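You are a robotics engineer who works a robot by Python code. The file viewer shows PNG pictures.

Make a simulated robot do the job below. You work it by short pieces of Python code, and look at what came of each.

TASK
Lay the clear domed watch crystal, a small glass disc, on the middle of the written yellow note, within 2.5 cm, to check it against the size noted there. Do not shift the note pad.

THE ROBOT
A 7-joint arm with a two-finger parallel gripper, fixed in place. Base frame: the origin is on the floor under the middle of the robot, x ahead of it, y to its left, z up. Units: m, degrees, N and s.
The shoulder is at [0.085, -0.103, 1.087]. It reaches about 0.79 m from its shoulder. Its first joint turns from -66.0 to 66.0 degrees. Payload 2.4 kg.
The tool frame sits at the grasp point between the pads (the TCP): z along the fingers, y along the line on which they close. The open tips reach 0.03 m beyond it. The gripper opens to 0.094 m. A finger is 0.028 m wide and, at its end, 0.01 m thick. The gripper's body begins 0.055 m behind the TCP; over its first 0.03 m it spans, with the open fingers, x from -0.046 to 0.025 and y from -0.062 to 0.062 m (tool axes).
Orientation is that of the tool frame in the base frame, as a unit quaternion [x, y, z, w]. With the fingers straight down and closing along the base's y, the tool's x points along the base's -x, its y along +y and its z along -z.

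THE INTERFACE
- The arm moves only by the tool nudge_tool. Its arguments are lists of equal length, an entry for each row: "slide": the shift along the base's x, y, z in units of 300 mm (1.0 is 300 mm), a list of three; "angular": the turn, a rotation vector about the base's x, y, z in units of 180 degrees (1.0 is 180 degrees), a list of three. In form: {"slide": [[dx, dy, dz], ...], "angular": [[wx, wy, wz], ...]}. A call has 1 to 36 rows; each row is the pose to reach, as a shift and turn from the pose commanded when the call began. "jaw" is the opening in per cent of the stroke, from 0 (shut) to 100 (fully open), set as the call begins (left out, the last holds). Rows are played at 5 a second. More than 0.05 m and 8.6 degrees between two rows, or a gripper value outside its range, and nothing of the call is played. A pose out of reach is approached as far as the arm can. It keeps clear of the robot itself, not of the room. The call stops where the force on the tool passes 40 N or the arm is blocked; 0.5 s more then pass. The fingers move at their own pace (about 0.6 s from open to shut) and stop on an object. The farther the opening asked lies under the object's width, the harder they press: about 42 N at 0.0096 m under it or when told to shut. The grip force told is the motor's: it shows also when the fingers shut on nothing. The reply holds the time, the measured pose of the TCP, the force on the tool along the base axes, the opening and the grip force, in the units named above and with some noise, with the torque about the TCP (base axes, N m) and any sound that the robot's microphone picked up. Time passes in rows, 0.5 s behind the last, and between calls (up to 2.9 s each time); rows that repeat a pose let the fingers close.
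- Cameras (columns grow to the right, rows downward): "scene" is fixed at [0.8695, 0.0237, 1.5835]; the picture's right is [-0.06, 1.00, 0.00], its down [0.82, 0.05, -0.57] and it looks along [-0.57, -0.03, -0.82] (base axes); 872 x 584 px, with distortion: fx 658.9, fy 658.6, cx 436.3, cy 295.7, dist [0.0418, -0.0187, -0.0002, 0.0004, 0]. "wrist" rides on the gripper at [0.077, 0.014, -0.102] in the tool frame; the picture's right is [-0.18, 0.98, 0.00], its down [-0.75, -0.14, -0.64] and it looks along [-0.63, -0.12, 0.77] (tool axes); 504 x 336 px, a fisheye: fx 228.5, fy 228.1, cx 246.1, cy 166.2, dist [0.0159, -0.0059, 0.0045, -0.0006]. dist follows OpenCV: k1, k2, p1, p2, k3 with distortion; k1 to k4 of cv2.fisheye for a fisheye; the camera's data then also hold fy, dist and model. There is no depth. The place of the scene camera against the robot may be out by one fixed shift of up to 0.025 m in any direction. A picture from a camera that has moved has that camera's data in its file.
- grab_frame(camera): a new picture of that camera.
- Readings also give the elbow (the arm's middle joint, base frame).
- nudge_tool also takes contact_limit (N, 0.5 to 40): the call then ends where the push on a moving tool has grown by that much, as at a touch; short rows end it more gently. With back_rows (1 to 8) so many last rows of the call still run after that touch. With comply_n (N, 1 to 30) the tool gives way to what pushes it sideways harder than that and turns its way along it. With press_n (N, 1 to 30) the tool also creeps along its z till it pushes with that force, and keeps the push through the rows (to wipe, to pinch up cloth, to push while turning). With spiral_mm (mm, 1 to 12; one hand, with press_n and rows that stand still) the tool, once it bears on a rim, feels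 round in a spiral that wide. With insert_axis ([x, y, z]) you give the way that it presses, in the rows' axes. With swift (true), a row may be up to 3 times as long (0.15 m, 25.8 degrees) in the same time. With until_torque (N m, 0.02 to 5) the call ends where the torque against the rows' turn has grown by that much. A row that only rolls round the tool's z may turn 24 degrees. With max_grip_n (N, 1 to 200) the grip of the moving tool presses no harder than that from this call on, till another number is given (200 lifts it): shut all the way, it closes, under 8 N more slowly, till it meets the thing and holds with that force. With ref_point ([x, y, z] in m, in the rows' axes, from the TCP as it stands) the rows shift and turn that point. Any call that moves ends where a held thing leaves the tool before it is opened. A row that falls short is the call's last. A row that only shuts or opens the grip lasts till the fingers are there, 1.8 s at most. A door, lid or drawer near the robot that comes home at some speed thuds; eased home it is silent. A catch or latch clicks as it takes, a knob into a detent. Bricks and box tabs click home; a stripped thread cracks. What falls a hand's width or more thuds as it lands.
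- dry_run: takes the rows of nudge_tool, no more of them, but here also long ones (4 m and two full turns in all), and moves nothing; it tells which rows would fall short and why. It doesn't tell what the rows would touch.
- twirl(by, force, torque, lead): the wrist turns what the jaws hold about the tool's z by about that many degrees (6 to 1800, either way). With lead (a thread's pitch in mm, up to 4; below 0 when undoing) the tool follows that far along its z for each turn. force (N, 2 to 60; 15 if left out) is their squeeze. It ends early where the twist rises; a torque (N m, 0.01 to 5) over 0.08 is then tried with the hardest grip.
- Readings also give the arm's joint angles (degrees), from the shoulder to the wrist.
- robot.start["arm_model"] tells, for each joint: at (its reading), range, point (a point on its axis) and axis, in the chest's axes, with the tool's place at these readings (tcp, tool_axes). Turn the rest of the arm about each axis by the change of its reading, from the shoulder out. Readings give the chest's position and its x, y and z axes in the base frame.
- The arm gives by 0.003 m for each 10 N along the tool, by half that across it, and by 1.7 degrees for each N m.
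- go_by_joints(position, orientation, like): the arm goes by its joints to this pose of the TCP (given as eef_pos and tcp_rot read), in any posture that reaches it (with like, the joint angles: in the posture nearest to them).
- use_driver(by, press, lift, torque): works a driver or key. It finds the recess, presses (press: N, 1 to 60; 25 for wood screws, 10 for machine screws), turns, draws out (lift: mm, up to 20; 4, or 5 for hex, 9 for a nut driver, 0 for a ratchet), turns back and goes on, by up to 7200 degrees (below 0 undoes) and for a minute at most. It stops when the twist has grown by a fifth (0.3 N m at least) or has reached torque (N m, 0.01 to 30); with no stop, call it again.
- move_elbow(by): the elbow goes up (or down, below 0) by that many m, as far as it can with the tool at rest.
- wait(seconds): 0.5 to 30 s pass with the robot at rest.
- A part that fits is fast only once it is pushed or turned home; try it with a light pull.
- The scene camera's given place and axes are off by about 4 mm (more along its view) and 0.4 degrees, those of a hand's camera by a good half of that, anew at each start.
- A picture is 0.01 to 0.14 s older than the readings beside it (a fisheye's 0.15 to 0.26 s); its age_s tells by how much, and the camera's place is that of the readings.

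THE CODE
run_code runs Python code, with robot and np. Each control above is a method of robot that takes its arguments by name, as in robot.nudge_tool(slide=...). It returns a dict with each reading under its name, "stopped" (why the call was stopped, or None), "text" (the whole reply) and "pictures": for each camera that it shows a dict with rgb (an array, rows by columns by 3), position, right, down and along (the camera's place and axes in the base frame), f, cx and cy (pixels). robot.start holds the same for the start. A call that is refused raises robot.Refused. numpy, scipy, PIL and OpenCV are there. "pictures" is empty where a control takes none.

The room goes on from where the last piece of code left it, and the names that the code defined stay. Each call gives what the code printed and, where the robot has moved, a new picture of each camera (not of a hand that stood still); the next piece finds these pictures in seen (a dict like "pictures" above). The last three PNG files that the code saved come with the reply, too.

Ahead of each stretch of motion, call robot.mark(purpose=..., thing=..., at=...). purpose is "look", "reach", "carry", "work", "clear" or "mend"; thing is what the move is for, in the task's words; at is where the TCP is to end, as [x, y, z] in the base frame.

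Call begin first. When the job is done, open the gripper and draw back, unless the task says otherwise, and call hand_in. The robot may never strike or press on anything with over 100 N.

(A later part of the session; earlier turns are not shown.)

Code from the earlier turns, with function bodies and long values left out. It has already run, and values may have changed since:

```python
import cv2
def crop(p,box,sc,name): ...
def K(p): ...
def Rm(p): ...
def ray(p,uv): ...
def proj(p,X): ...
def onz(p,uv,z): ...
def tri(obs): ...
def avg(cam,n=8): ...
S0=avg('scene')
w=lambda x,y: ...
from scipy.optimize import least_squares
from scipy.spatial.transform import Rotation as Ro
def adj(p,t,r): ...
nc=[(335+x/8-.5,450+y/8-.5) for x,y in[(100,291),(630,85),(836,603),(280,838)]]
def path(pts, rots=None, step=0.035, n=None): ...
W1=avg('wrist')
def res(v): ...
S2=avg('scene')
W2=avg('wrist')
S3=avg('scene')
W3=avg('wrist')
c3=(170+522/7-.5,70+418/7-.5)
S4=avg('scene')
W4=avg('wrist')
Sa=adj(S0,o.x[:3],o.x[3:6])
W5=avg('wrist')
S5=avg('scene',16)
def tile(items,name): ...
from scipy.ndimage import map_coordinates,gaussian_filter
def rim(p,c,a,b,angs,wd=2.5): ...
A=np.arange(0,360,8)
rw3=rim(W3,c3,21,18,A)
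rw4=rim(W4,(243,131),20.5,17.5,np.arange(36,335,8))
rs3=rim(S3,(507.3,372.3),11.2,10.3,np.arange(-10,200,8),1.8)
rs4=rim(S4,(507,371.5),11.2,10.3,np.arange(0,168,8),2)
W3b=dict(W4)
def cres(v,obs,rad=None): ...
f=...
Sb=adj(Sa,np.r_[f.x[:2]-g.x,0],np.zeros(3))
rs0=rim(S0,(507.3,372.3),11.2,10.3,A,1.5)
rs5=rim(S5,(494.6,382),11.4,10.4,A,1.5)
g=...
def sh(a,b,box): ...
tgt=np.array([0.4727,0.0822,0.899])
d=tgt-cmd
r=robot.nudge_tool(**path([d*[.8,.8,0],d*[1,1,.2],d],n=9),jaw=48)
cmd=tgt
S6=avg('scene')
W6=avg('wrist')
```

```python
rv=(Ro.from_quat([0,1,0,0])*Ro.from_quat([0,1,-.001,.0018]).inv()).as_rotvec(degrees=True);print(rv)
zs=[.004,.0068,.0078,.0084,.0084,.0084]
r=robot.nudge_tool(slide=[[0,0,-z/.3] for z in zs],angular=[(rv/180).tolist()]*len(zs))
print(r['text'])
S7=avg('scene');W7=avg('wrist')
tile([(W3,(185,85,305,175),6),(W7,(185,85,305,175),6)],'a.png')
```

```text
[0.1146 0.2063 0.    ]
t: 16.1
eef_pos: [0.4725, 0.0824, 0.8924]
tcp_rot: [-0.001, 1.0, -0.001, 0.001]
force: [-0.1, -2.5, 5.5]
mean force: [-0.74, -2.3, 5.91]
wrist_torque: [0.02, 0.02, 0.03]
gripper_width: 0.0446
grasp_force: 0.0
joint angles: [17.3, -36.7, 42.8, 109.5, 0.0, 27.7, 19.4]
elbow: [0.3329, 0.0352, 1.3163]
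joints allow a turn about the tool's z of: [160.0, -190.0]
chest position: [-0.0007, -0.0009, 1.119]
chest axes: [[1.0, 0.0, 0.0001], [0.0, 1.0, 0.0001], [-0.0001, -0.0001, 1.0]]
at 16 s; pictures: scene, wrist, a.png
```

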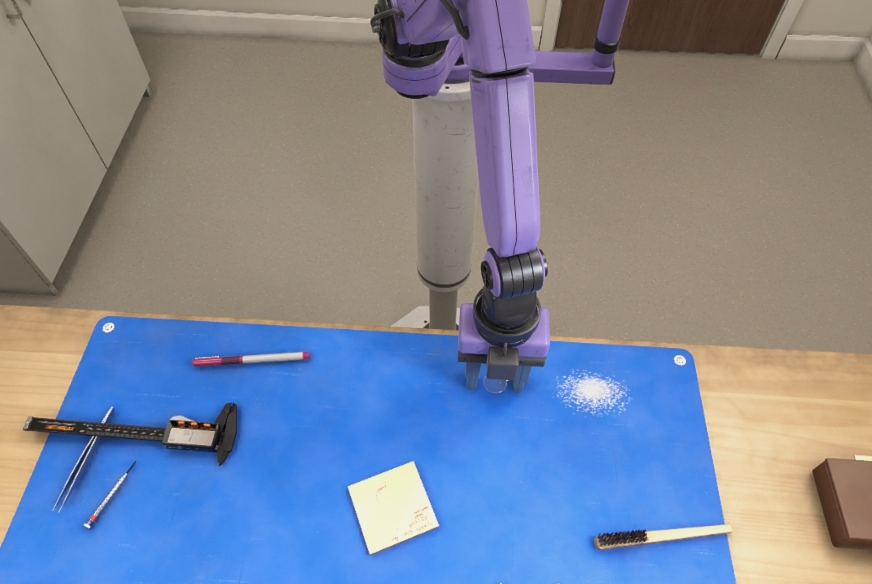

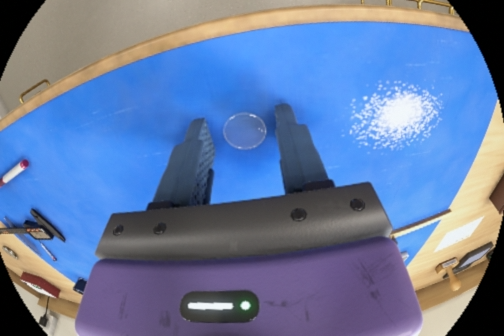

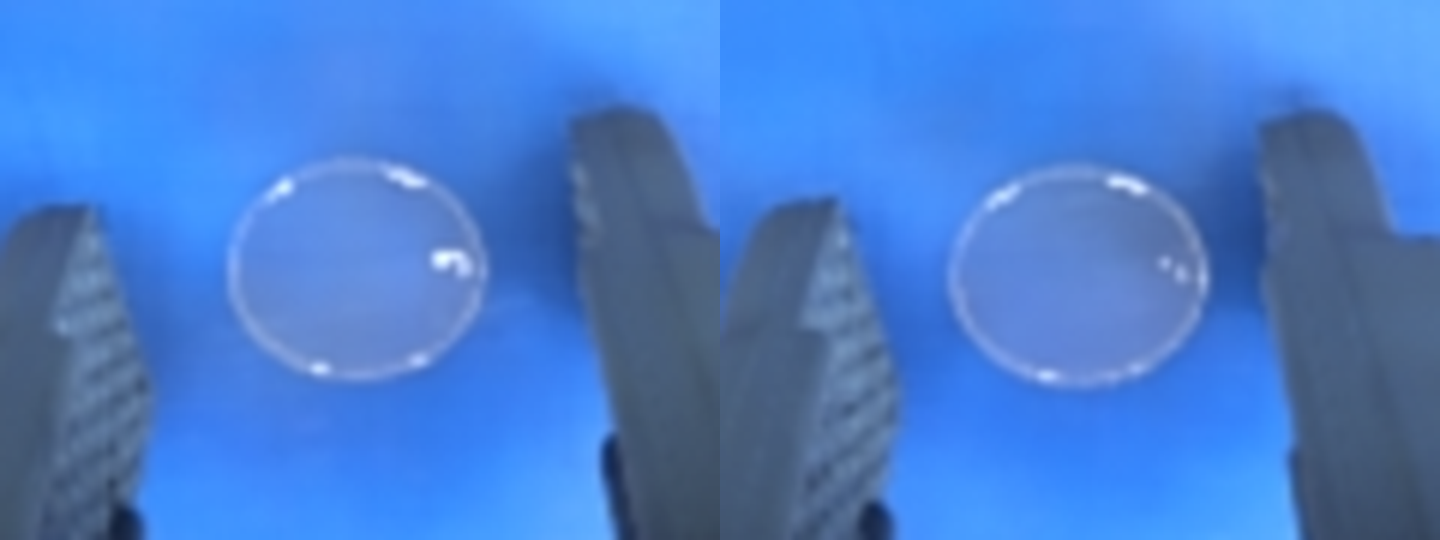

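```python
r=robot.nudge_tool(slide=[[0,0,.0013/.3]]*7,angular=[[0,0,0]]*7,jaw=0,max_grip_n=3)
print(r['text'])
S8=avg('scene');W8=avg('wrist')
tile([(W7,(210,95,280,165),7),(W8,(210,95,280,165),7),(W4,(210,95,280,165),7)],'a.png')
tile([(S7,(462,355,532,405),10),(S8,(462,355,532,405),10)],'b.png')
print(sh(W7,W8,(340,75,450,155)))
```

```text
t: 17.6
eef_pos: [0.4723, 0.0827, 0.8924]
tcp_rot: [-0.001, 1.0, -0.001, 0.001]
force: [0.3, 0.5, 0.0]
mean force: [0.07, 0.25, 0.58]
wrist_torque: [0.02, -0.03, 0.01]
gripper_width: 0.0276
grasp_force: 5.4
joint angles: [17.3, -36.7, 42.8, 109.6, 0.0, 27.7, 19.4]
elbow: [0.3329, 0.0352, 1.3163]
joints allow a turn about the tool's z of: [160.0, -190.0]
chest position: [-0.0006, -0.0008, 1.119]
chest axes: [[1.0, 0.0, 0.0], [0.0, 1.0, 0.0], [0.0, 0.0, 1.0]]
(array([-0.3811,  0.2099], dtype=float32), 0.996)
at 18 s; pictures: scene, wrist, a.png, b.png
```

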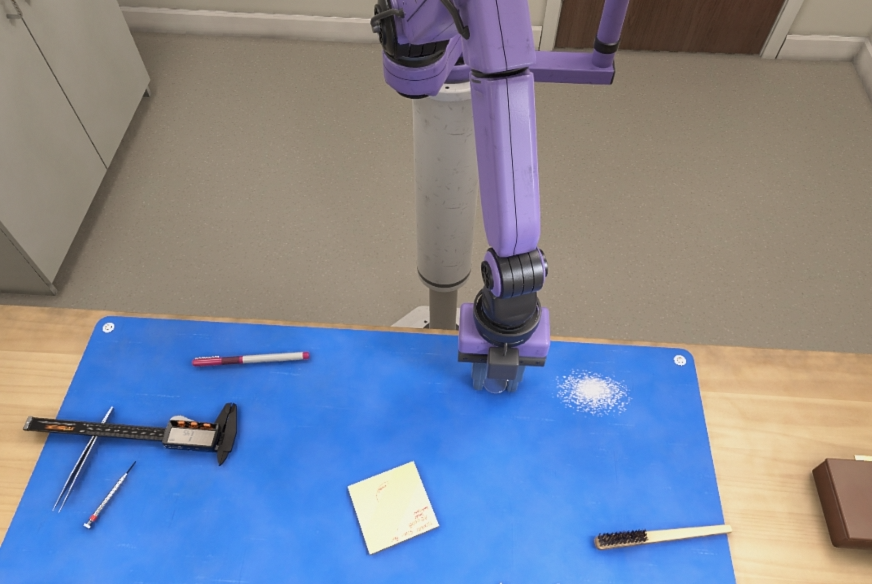

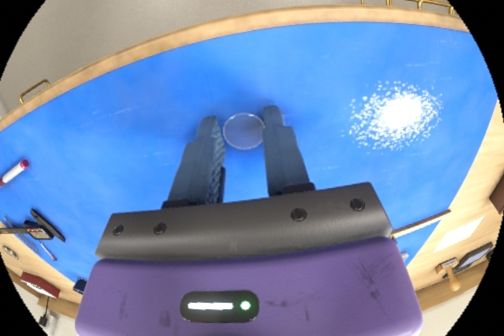

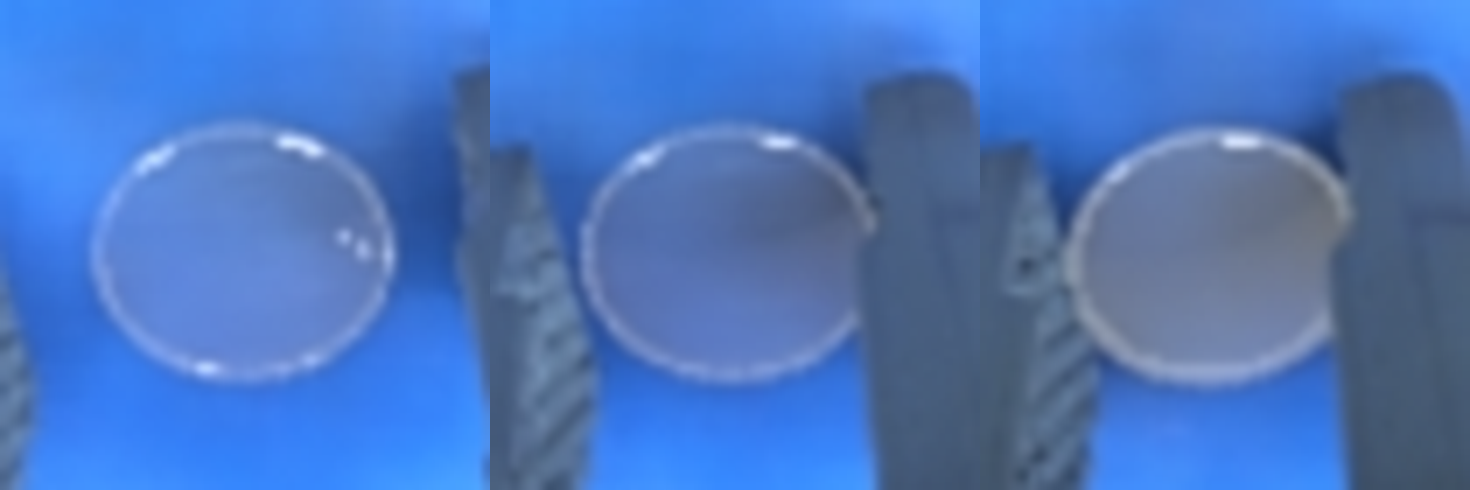

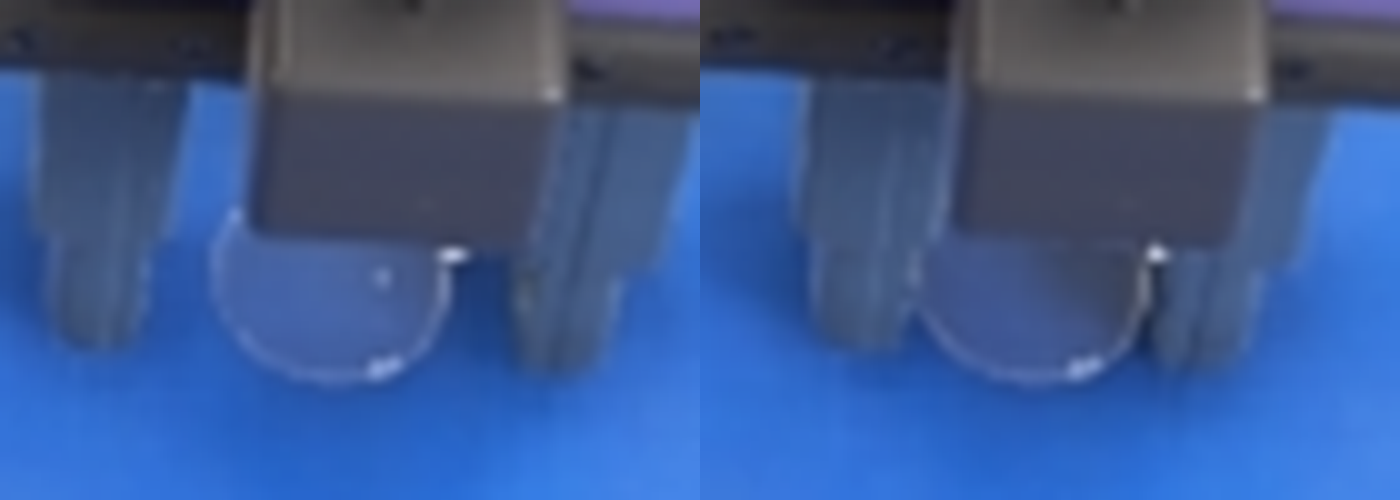

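```python
r=robot.wait(seconds=0.5);print(r['text'])
S9=avg('scene');W9=avg('wrist')
tile([(W8,(210,95,280,165),7),(W9,(210,95,280,165),7),(W4,(210,95,280,165),7)],'a.png')
tile([(S8,(462,355,532,405),10),(S9,(462,355,532,405),10)],'b.png')
```

```text
t: 18.1
eef_pos: [0.4723, 0.0827, 0.8924]
tcp_rot: [-0.001, 1.0, -0.001, 0.001]
force: [-0.2, 0.3, -0.3]
mean force: [0.46, -0.04, 0.19]
wrist_torque: [0.01, 0.03, -0.02]
gripper_width: 0.028
grasp_force: 5.3
joint angles: [17.3, -36.7, 42.8, 109.6, 0.0, 27.7, 19.4]
elbow: [0.3329, 0.0352, 1.3163]
chest position: [-0.0006, -0.0008, 1.119]
chest axes: [[1.0, 0.0, 0.0], [0.0, 1.0, 0.0], [0.0, 0.0, 1.0]]
at 18 s; pictures: scene, wrist, a.png, b.png
```

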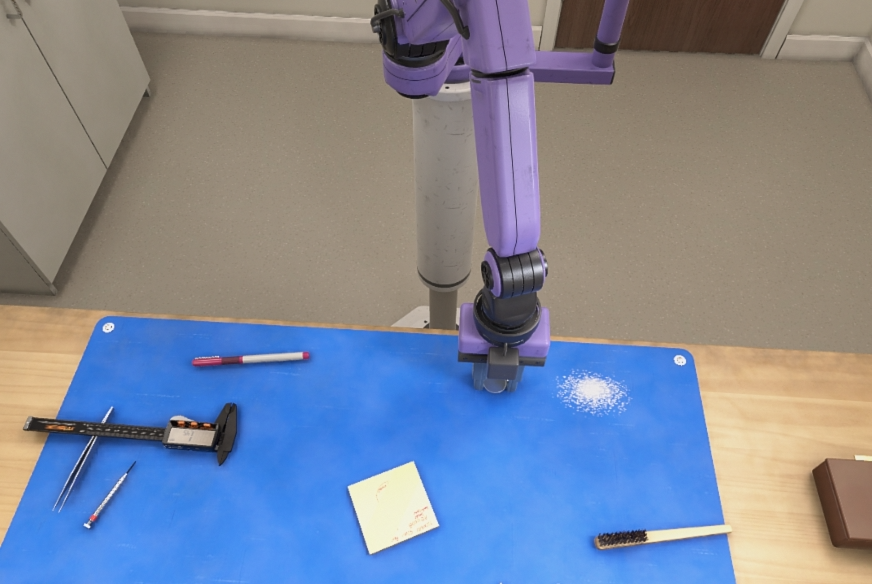

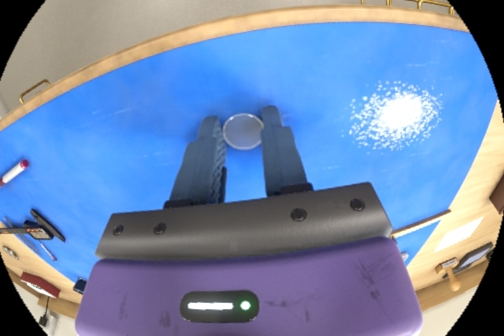

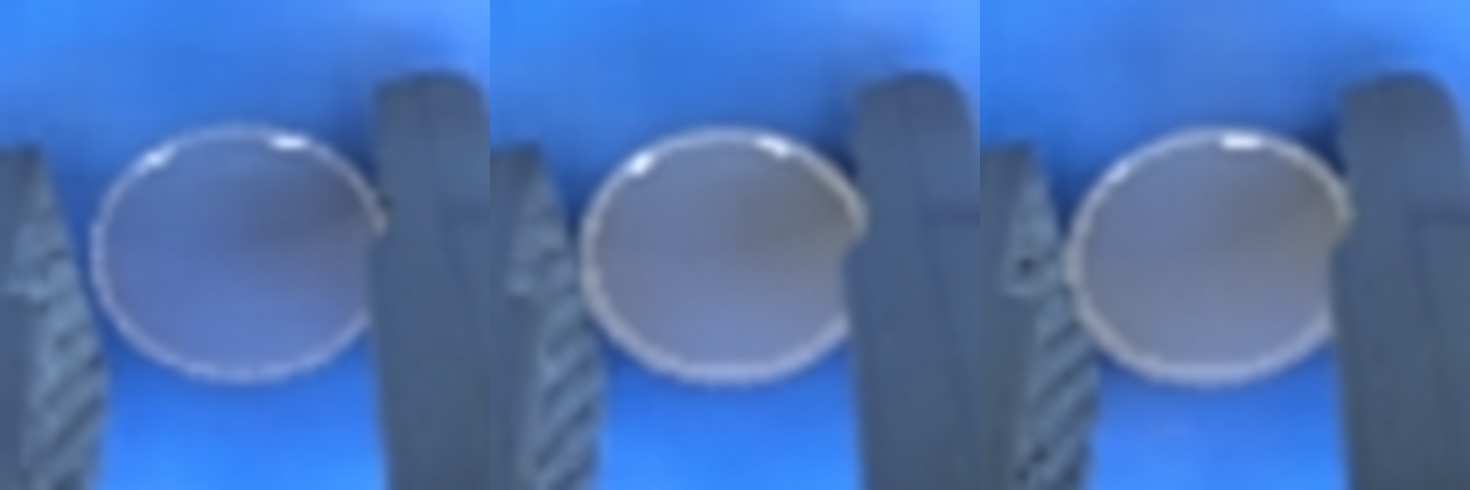

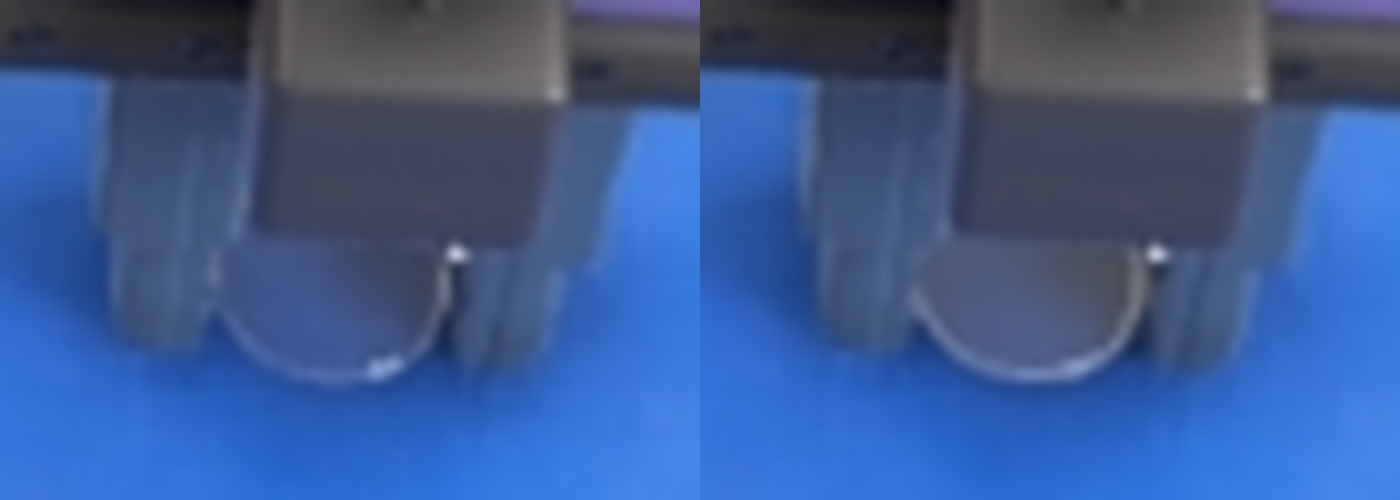

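```python
n1=(140+445/5-.5,30+328/5-.5);n0=(140+128/5-.5,30+573/5-.5)
print(tri([(Sb,nc[1]),(W5,n1)]),tri([(Sb,nc[0]),(W5,n0)]))
robot.mark(purpose='carry',thing='clear domed watch crystal',at=[0.631,-0.027,0.898])
r=robot.nudge_tool(**path([[0,0,.014]],n=5))
print(r['text'])
S10=avg('scene');W10=avg('wrist')
tile([(W9,(210,95,280,165),10),(W10,(210,95,280,165),10)],'a.png')
tile([(S9,(462,355,532,405),10),(S10,(462,349,532,399),10)],'b.png')
```

```text
(array([ 0.5777, -0.0099,  0.8662]), [np.float64(2.5993492999588856e-05), np.float64(2.5993492999623394e-05)]) (array([ 0.6119, -0.0799,  0.8668]), [np.float64(0.00038976029532461585), np.float64(0.0003897602953245054)])
t: 19.4
eef_pos: [0.4723, 0.0823, 0.906]
tcp_rot: [-0.001, 1.0, -0.001, 0.001]
force: [-0.8, 0.3, -0.3]
wrist_torque: [-0.01, 0.01, -0.01]
gripper_width: 0.028
grasp_force: 5.3
joint angles: [17.2, -36.6, 40.6, 109.8, 0.0, 29.7, 19.3]
elbow: [0.3248, 0.0302, 1.3239]
joints allow a turn about the tool's z of: [160.0, -190.0]
chest position: [-0.0006, -0.0008, 1.119]
chest axes: [[1.0, 0.0, 0.0], [0.0, 1.0, 0.0], [0.0, 0.0, 1.0]]
at 19 s; pictures: scene, wrist, a.png, b.png
```

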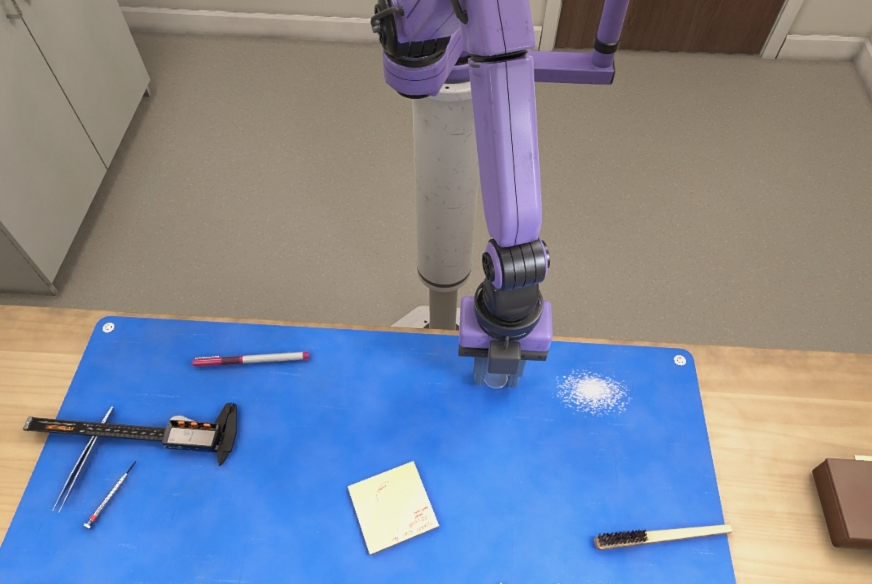

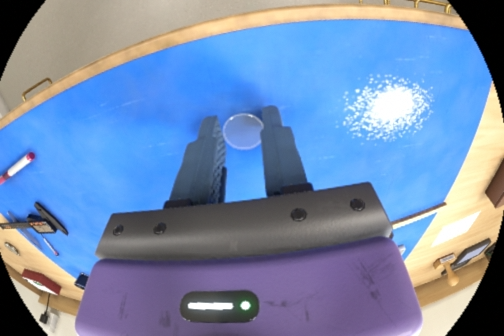

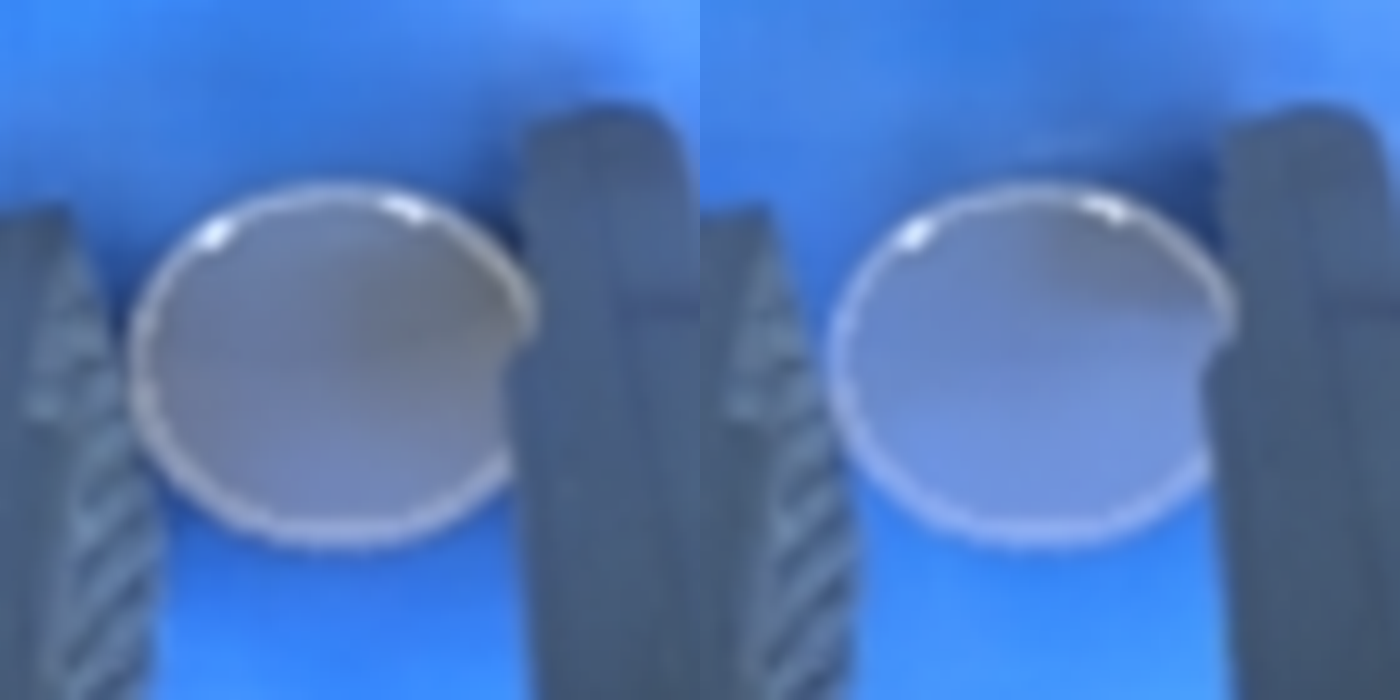

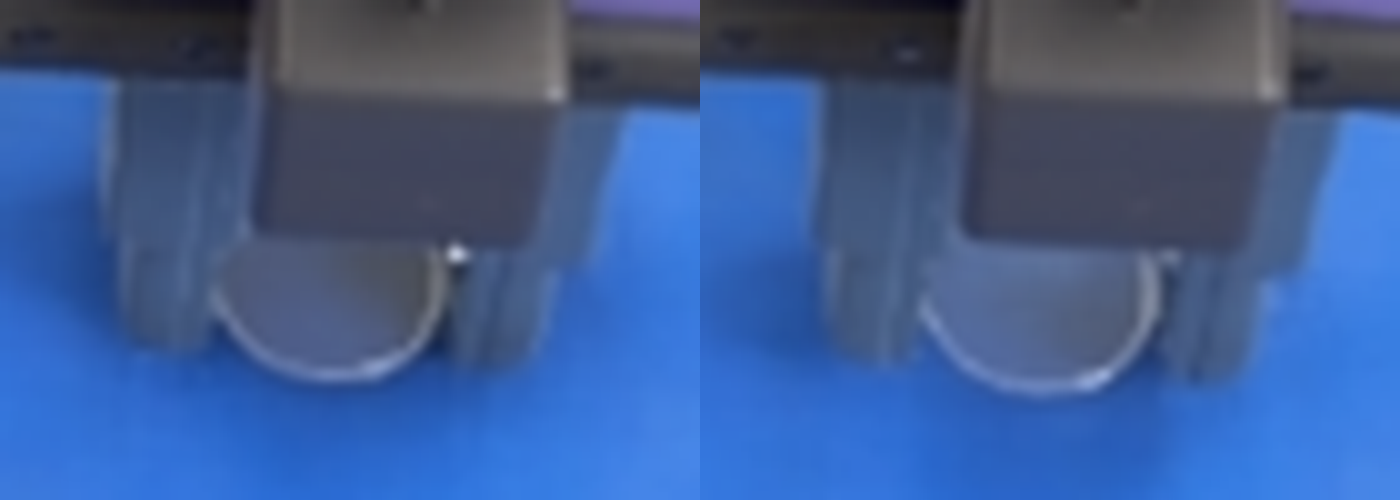

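```python
cmd=np.array([0.4723,0.0823,0.906]);tgt=np.array([0.6305,-0.027,0.906]);d=tgt-cmd
r=robot.nudge_tool(**path([d*.3+[0,0,.006],d*.85+[0,0,.008],d],n=14));cmd=tgt
print(r['text'])
S11=avg('scene');W11=avg('wrist')
crop(W11,(140,30,350,210),5,'a.png')
crop(S11,(320,420,470,570),6,'b.png')
```

```text
t: 22.7
eef_pos: [0.6312, -0.0274, 0.9054]
tcp_rot: [-0.001, 1.0, -0.001, 0.001]
force: [0.9, 0.1, -0.7]
wrist_torque: [-0.02, -0.01, -0.03]
gripper_width: 0.028
grasp_force: 5.3
joint angles: [17.4, -18.8, 61.3, 63.7, 0.0, 55.0, 1.3]
elbow: [0.3968, -0.0333, 1.2366]
joints allow a turn about the tool's z of: [170.0, -180.0]
chest position: [-0.0006, -0.0008, 1.119]
chest axes: [[1.0, 0.0, 0.0], [0.0, 1.0, 0.0], [0.0, 0.0, 1.0]]
at 23 s; pictures: scene, wrist, a.png, b.png
```

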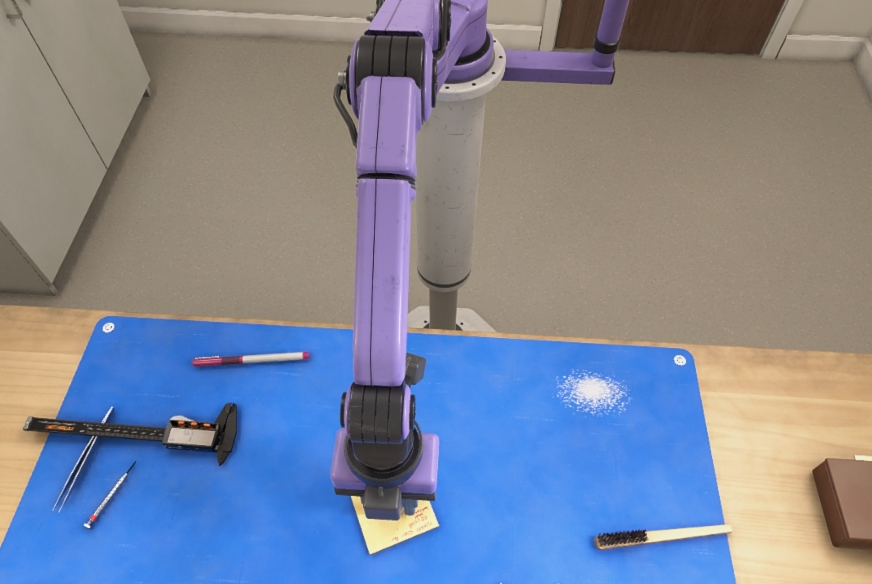

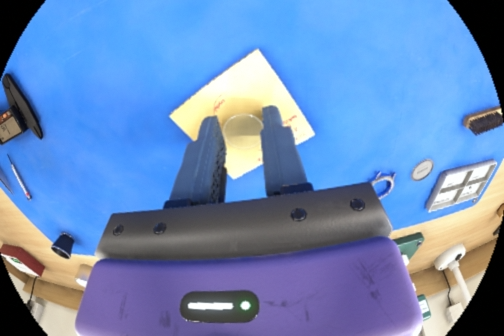

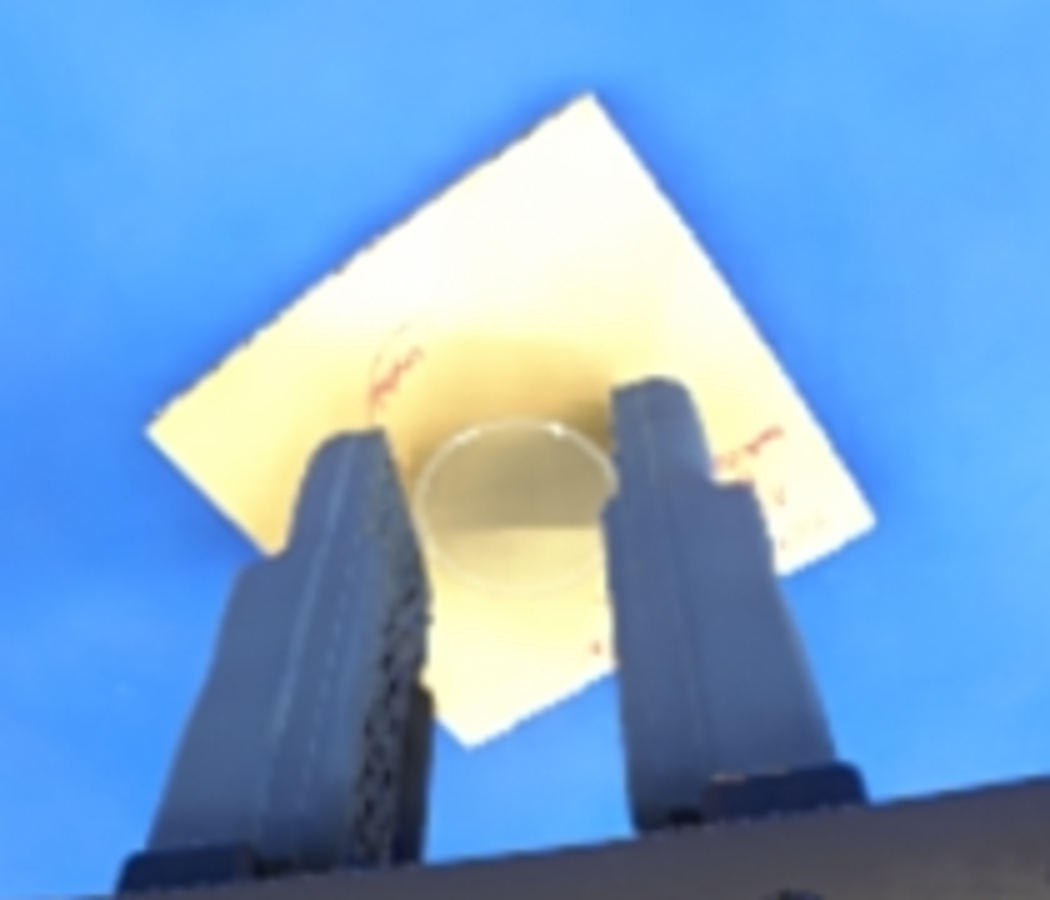

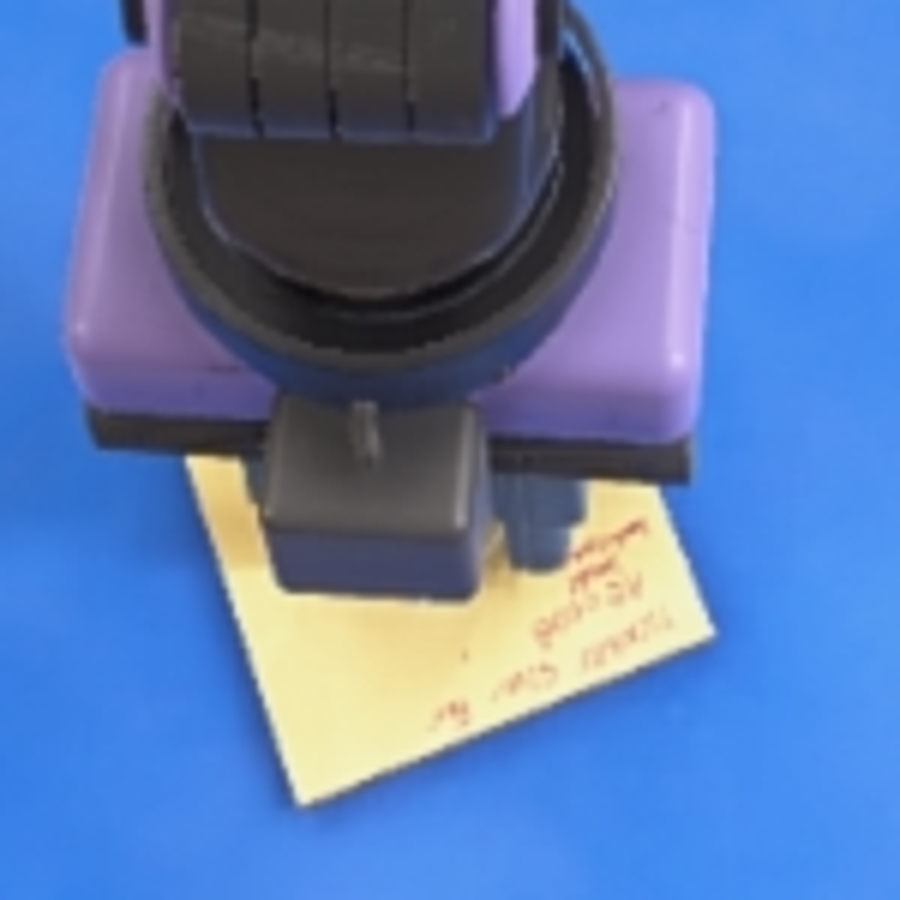

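```python
wc=[(140+x/5-.5,30+y/5-.5) for x,y in[(145,431),(590,91),(877,521),(470,749)]]
T=np.array([tri([(Sb,a),(W11,b)])[0] for a,b in zip(nc,wc)]);print(T,T.mean(0))
cc=onz(W11,(243.2,131),.8755);print(cc)
dxy=np.clip((T.mean(0)-cc)[:2],-.003,.003);print(dxy)
zs=[.002,.004,.0052]+list(np.arange(.006,.0135,.0008))
rows=[[dxy[0]/.3,dxy[1]/.3,-z/.3] for z in zs]
rows.append([dxy[0]/.3,dxy[1]/.3,-(zs[-1]-.0005)/.3])
r=robot.nudge_tool(slide=rows,angular=[[0,0,0]]*len(rows),contact_limit=2.2,back_rows=1)
print(r['text'])
W12=avg('wrist');crop(W12,(140,30,350,210),5,'a.png')
```

```text
[[ 0.6122 -0.0797  0.8677]
 [ 0.579  -0.0107  0.8694]
 [ 0.6471  0.0221  0.8656]
 [ 0.6809 -0.0473  0.8659]] [ 0.6298 -0.0289  0.8672]
[ 0.6305 -0.0297  0.8755]
[-0.0007  0.0008]
t: 25.5
eef_pos: [0.6306, -0.0258, 0.8965]
tcp_rot: [-0.001, 1.0, -0.001, 0.001]
force: [0.0, 0.5, 0.2]
wrist_torque: [0.05, -0.02, 0.01]
gripper_width: 0.028
grasp_force: 5.3
joint angles: [17.3, -18.8, 62.3, 63.9, 0.0, 53.8, 1.5]
elbow: [0.4003, -0.031, 1.2325]
joints allow a turn about the tool's z of: [180.0, -180.0]
a touch in row 10; it went on from row 14
chest position: [-0.0006, -0.0008, 1.119]
chest axes: [[1.0, 0.0, 0.0], [0.0, 1.0, 0.0], [0.0, 0.0, 1.0]]
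at 26 s; pictures: scene, wrist, a.png
```

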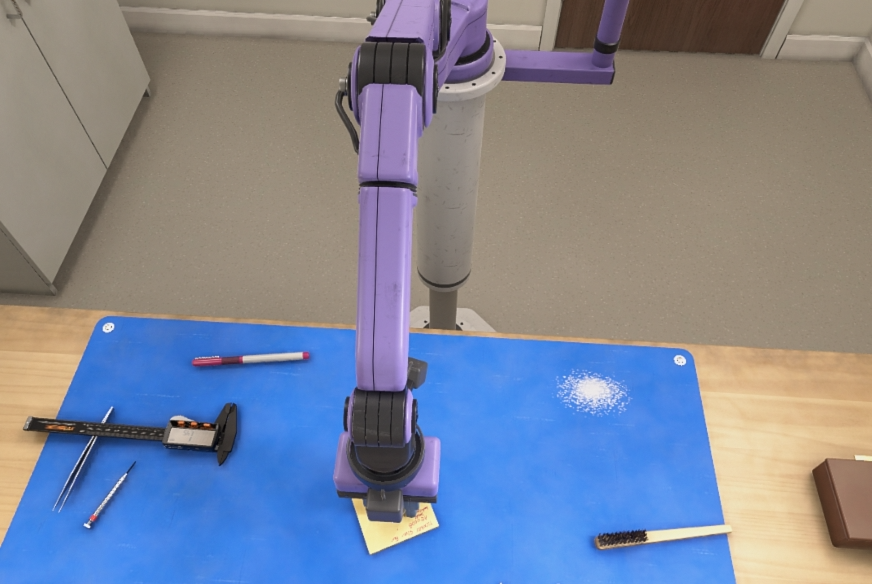

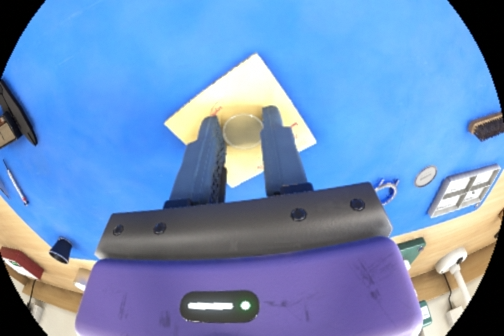

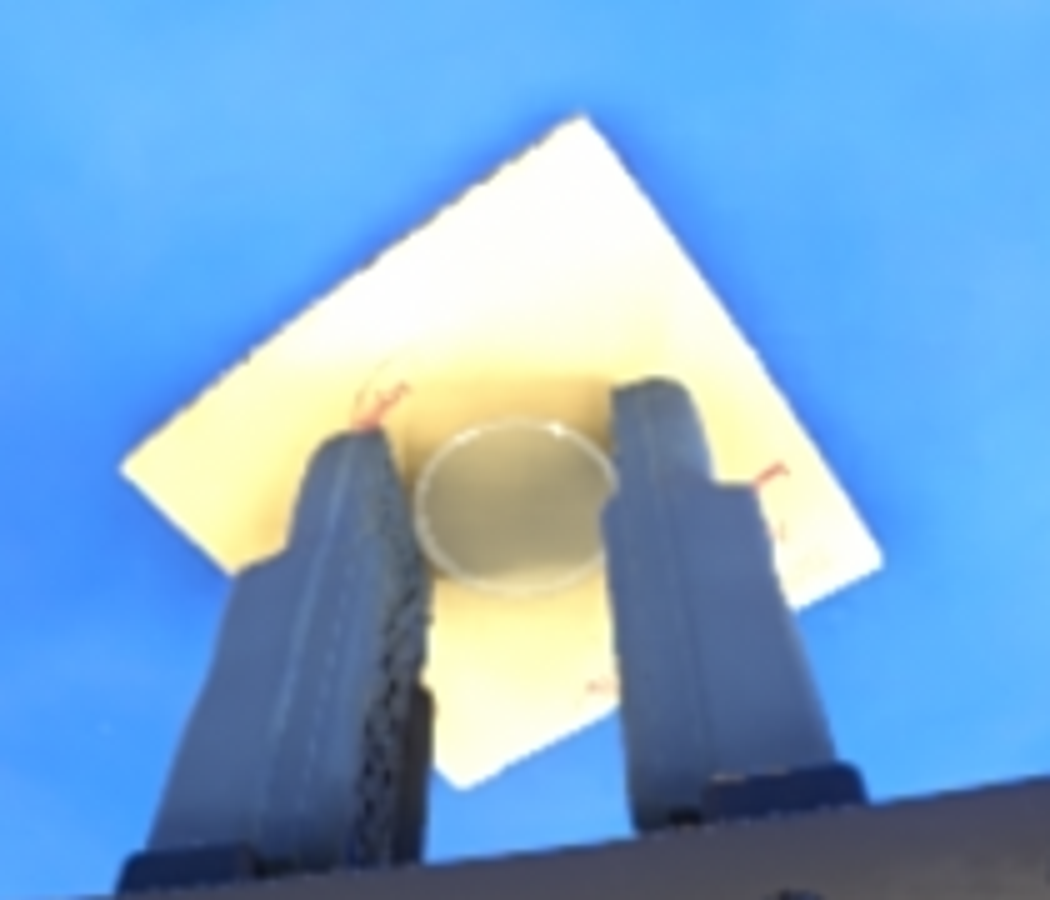

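```python
robot.mark(purpose='clear',thing='clear domed watch crystal',at=[0.57,-0.026,1.017])
p=path([[0,0,.08],[-.06,0,.12]],n=8)
hold=[[0,0,.0003/.3]]*5
r=robot.nudge_tool(slide=hold+p['slide'],angular=[[0,0,0]]*5+p['angular'],jaw=48)
print(r['text'])
S13=avg('scene');W13=avg('wrist')
tile([(S0,(335,450,455,565),6),(S13,(335,450,455,565),6)],'a.png')
crop(W13,(170,60,330,200),6,'b.png')
for b in[(340,478,358,496),(404,453,422,471),(429,516,447,534),(361,545,379,563)]:print(sh(S0,S13,b))
```

```text
t: 28.9
eef_pos: [0.571, -0.0263, 1.0163]
tcp_rot: [-0.001, 1.0, 0.0, 0.002]
force: [0.1, -0.5, 0.3]
wrist_torque: [-0.01, -0.03, 0.0]
gripper_width: 0.045
grasp_force: 0.0
joint angles: [19.7, -22.2, 38.3, 82.8, 0.0, 58.7, 2.4]
elbow: [0.3294, -0.035, 1.3314]
joints allow a turn about the tool's z of: [180.0, -180.0]
chest position: [-0.0006, -0.0008, 1.119]
chest axes: [[1.0, 0.0, 0.0], [0.0, 1.0, 0.0], [0.0, 0.0, 1.0]]
(array([-0.0302,  0.0153], dtype=float32), 1.0)
(array([0.0009, 0.0043], dtype=float32), 1.0)
(array([0.0706, 0.1139], dtype=float32), 0.999)
(array([0.0164, 0.0563], dtype=float32), 1.0)
at 29 s; pictures: scene, wrist, a.png, b.png
```

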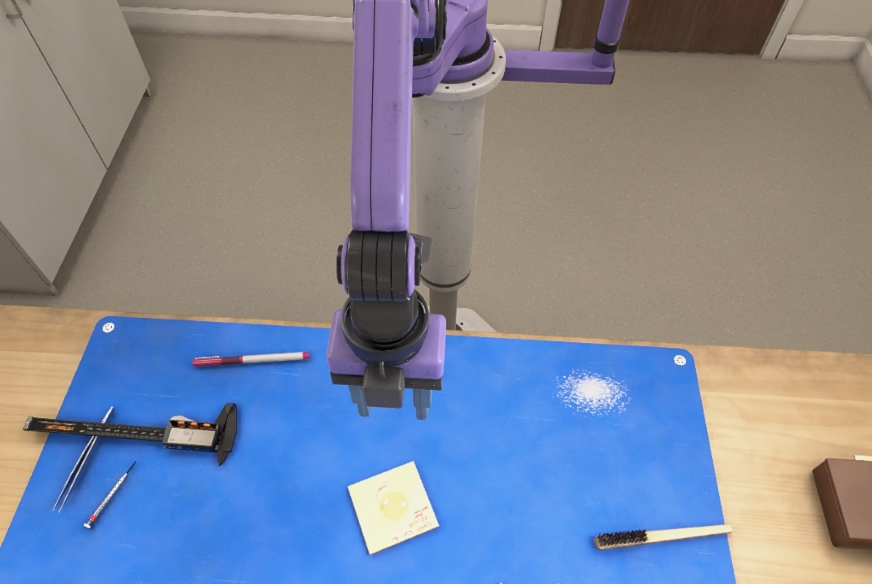

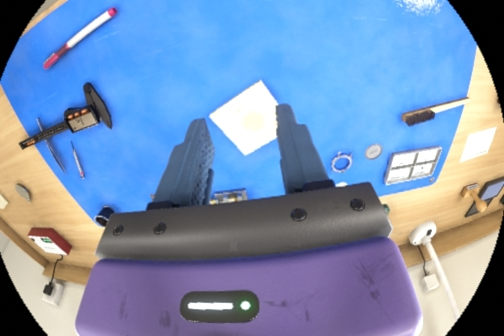

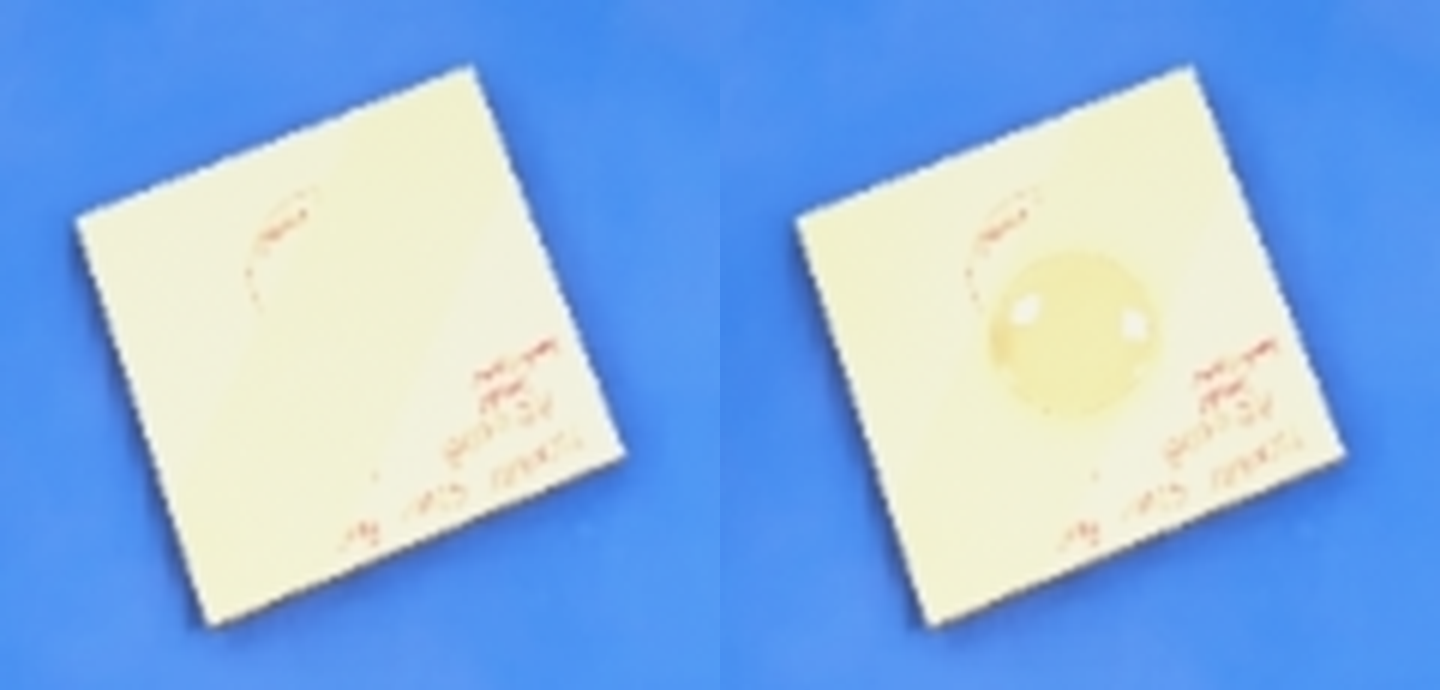

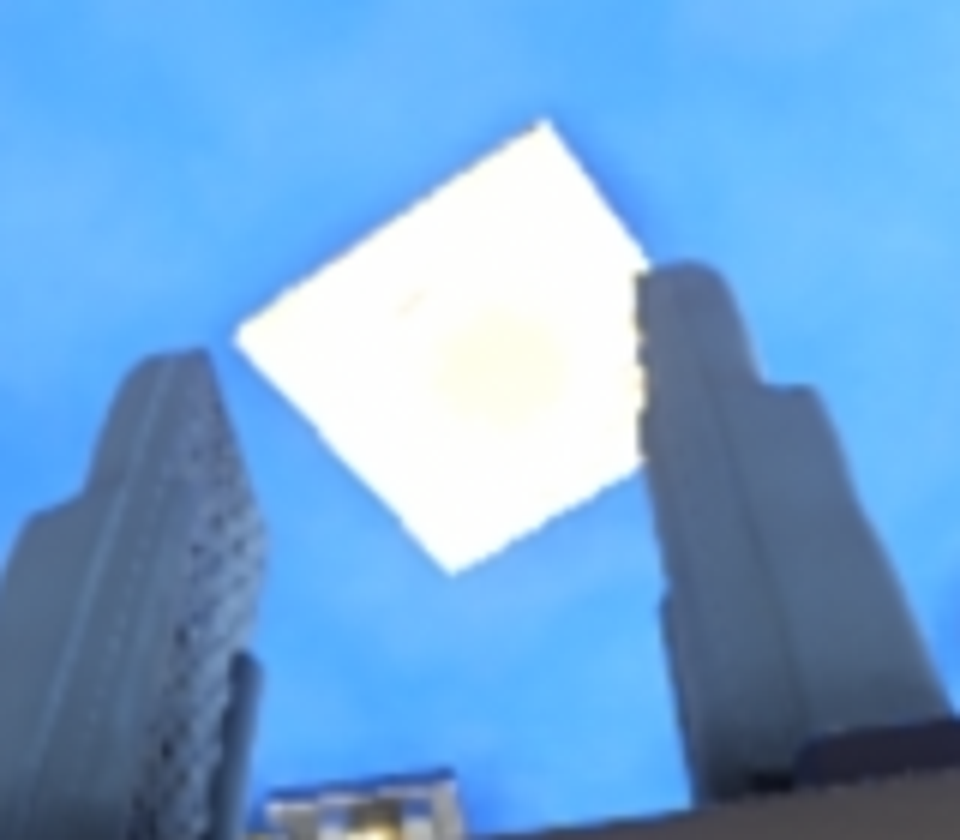

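```python
cr=onz(Sb,(335+(1075-720)/6-.5,450+333/6-.5),.868);mid=np.array([onz(Sb,c,.8665) for c in nc]).mean(0)
print(cr,mid,np.linalg.norm((cr-mid)[:2]))
crop(W13,(0,0,504,336),3,'a.png')
```

```text
[ 0.6296 -0.0267  0.868 ] [ 0.6294 -0.0284  0.8665] 0.001651362378706784
at 29 s; pictures: a.png
```

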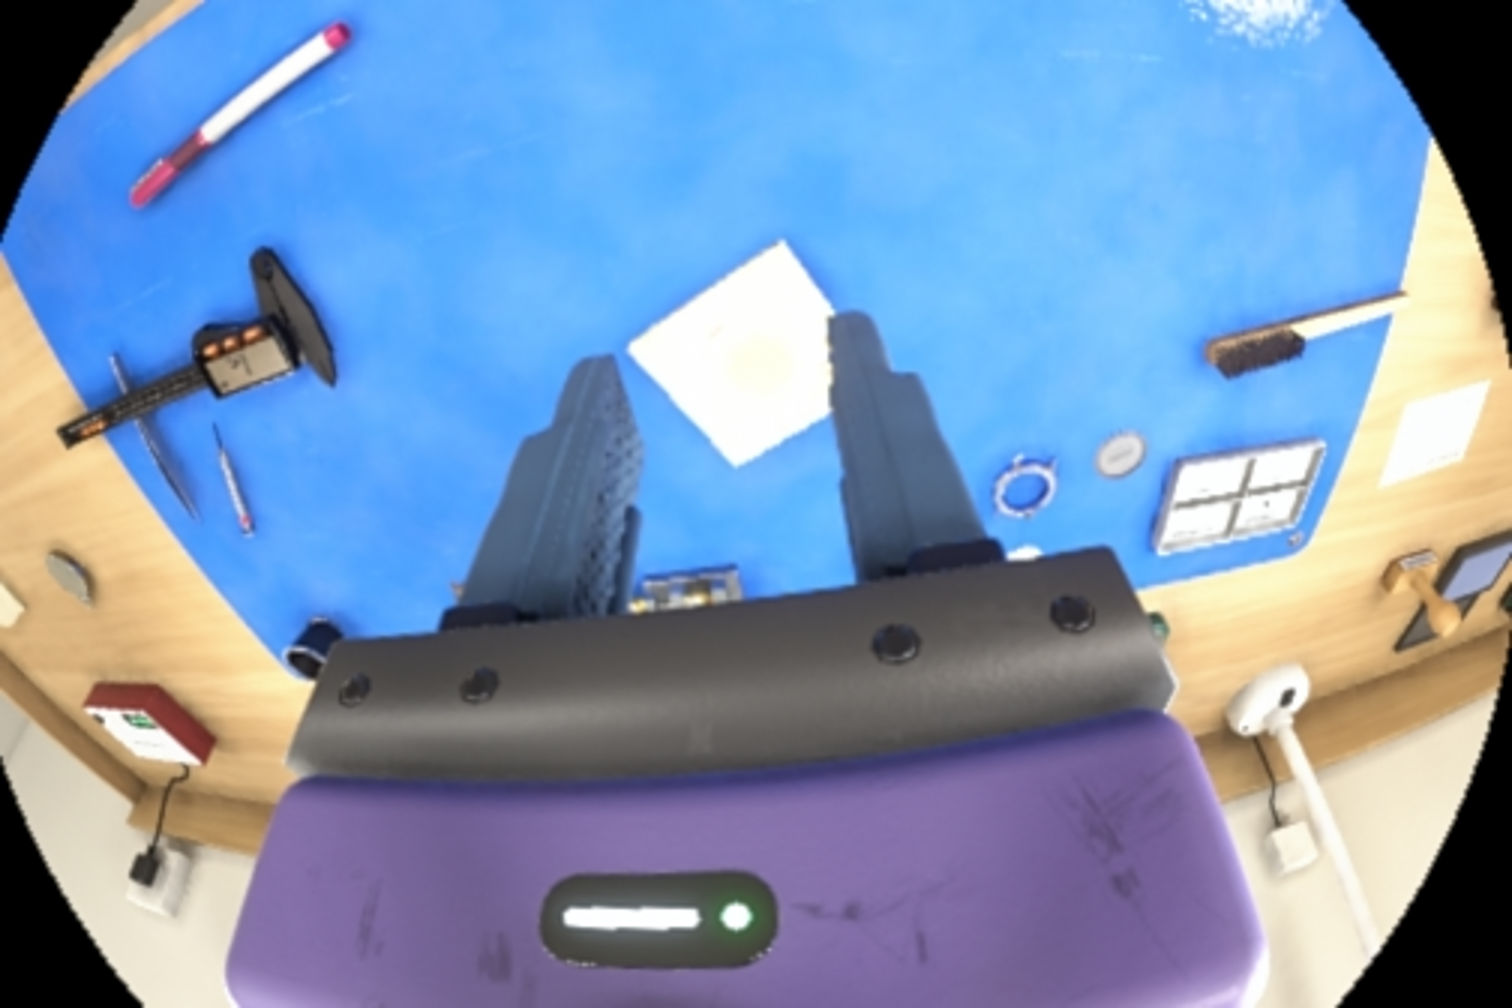

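Request:
hand_in()

```text
Handed in.
```

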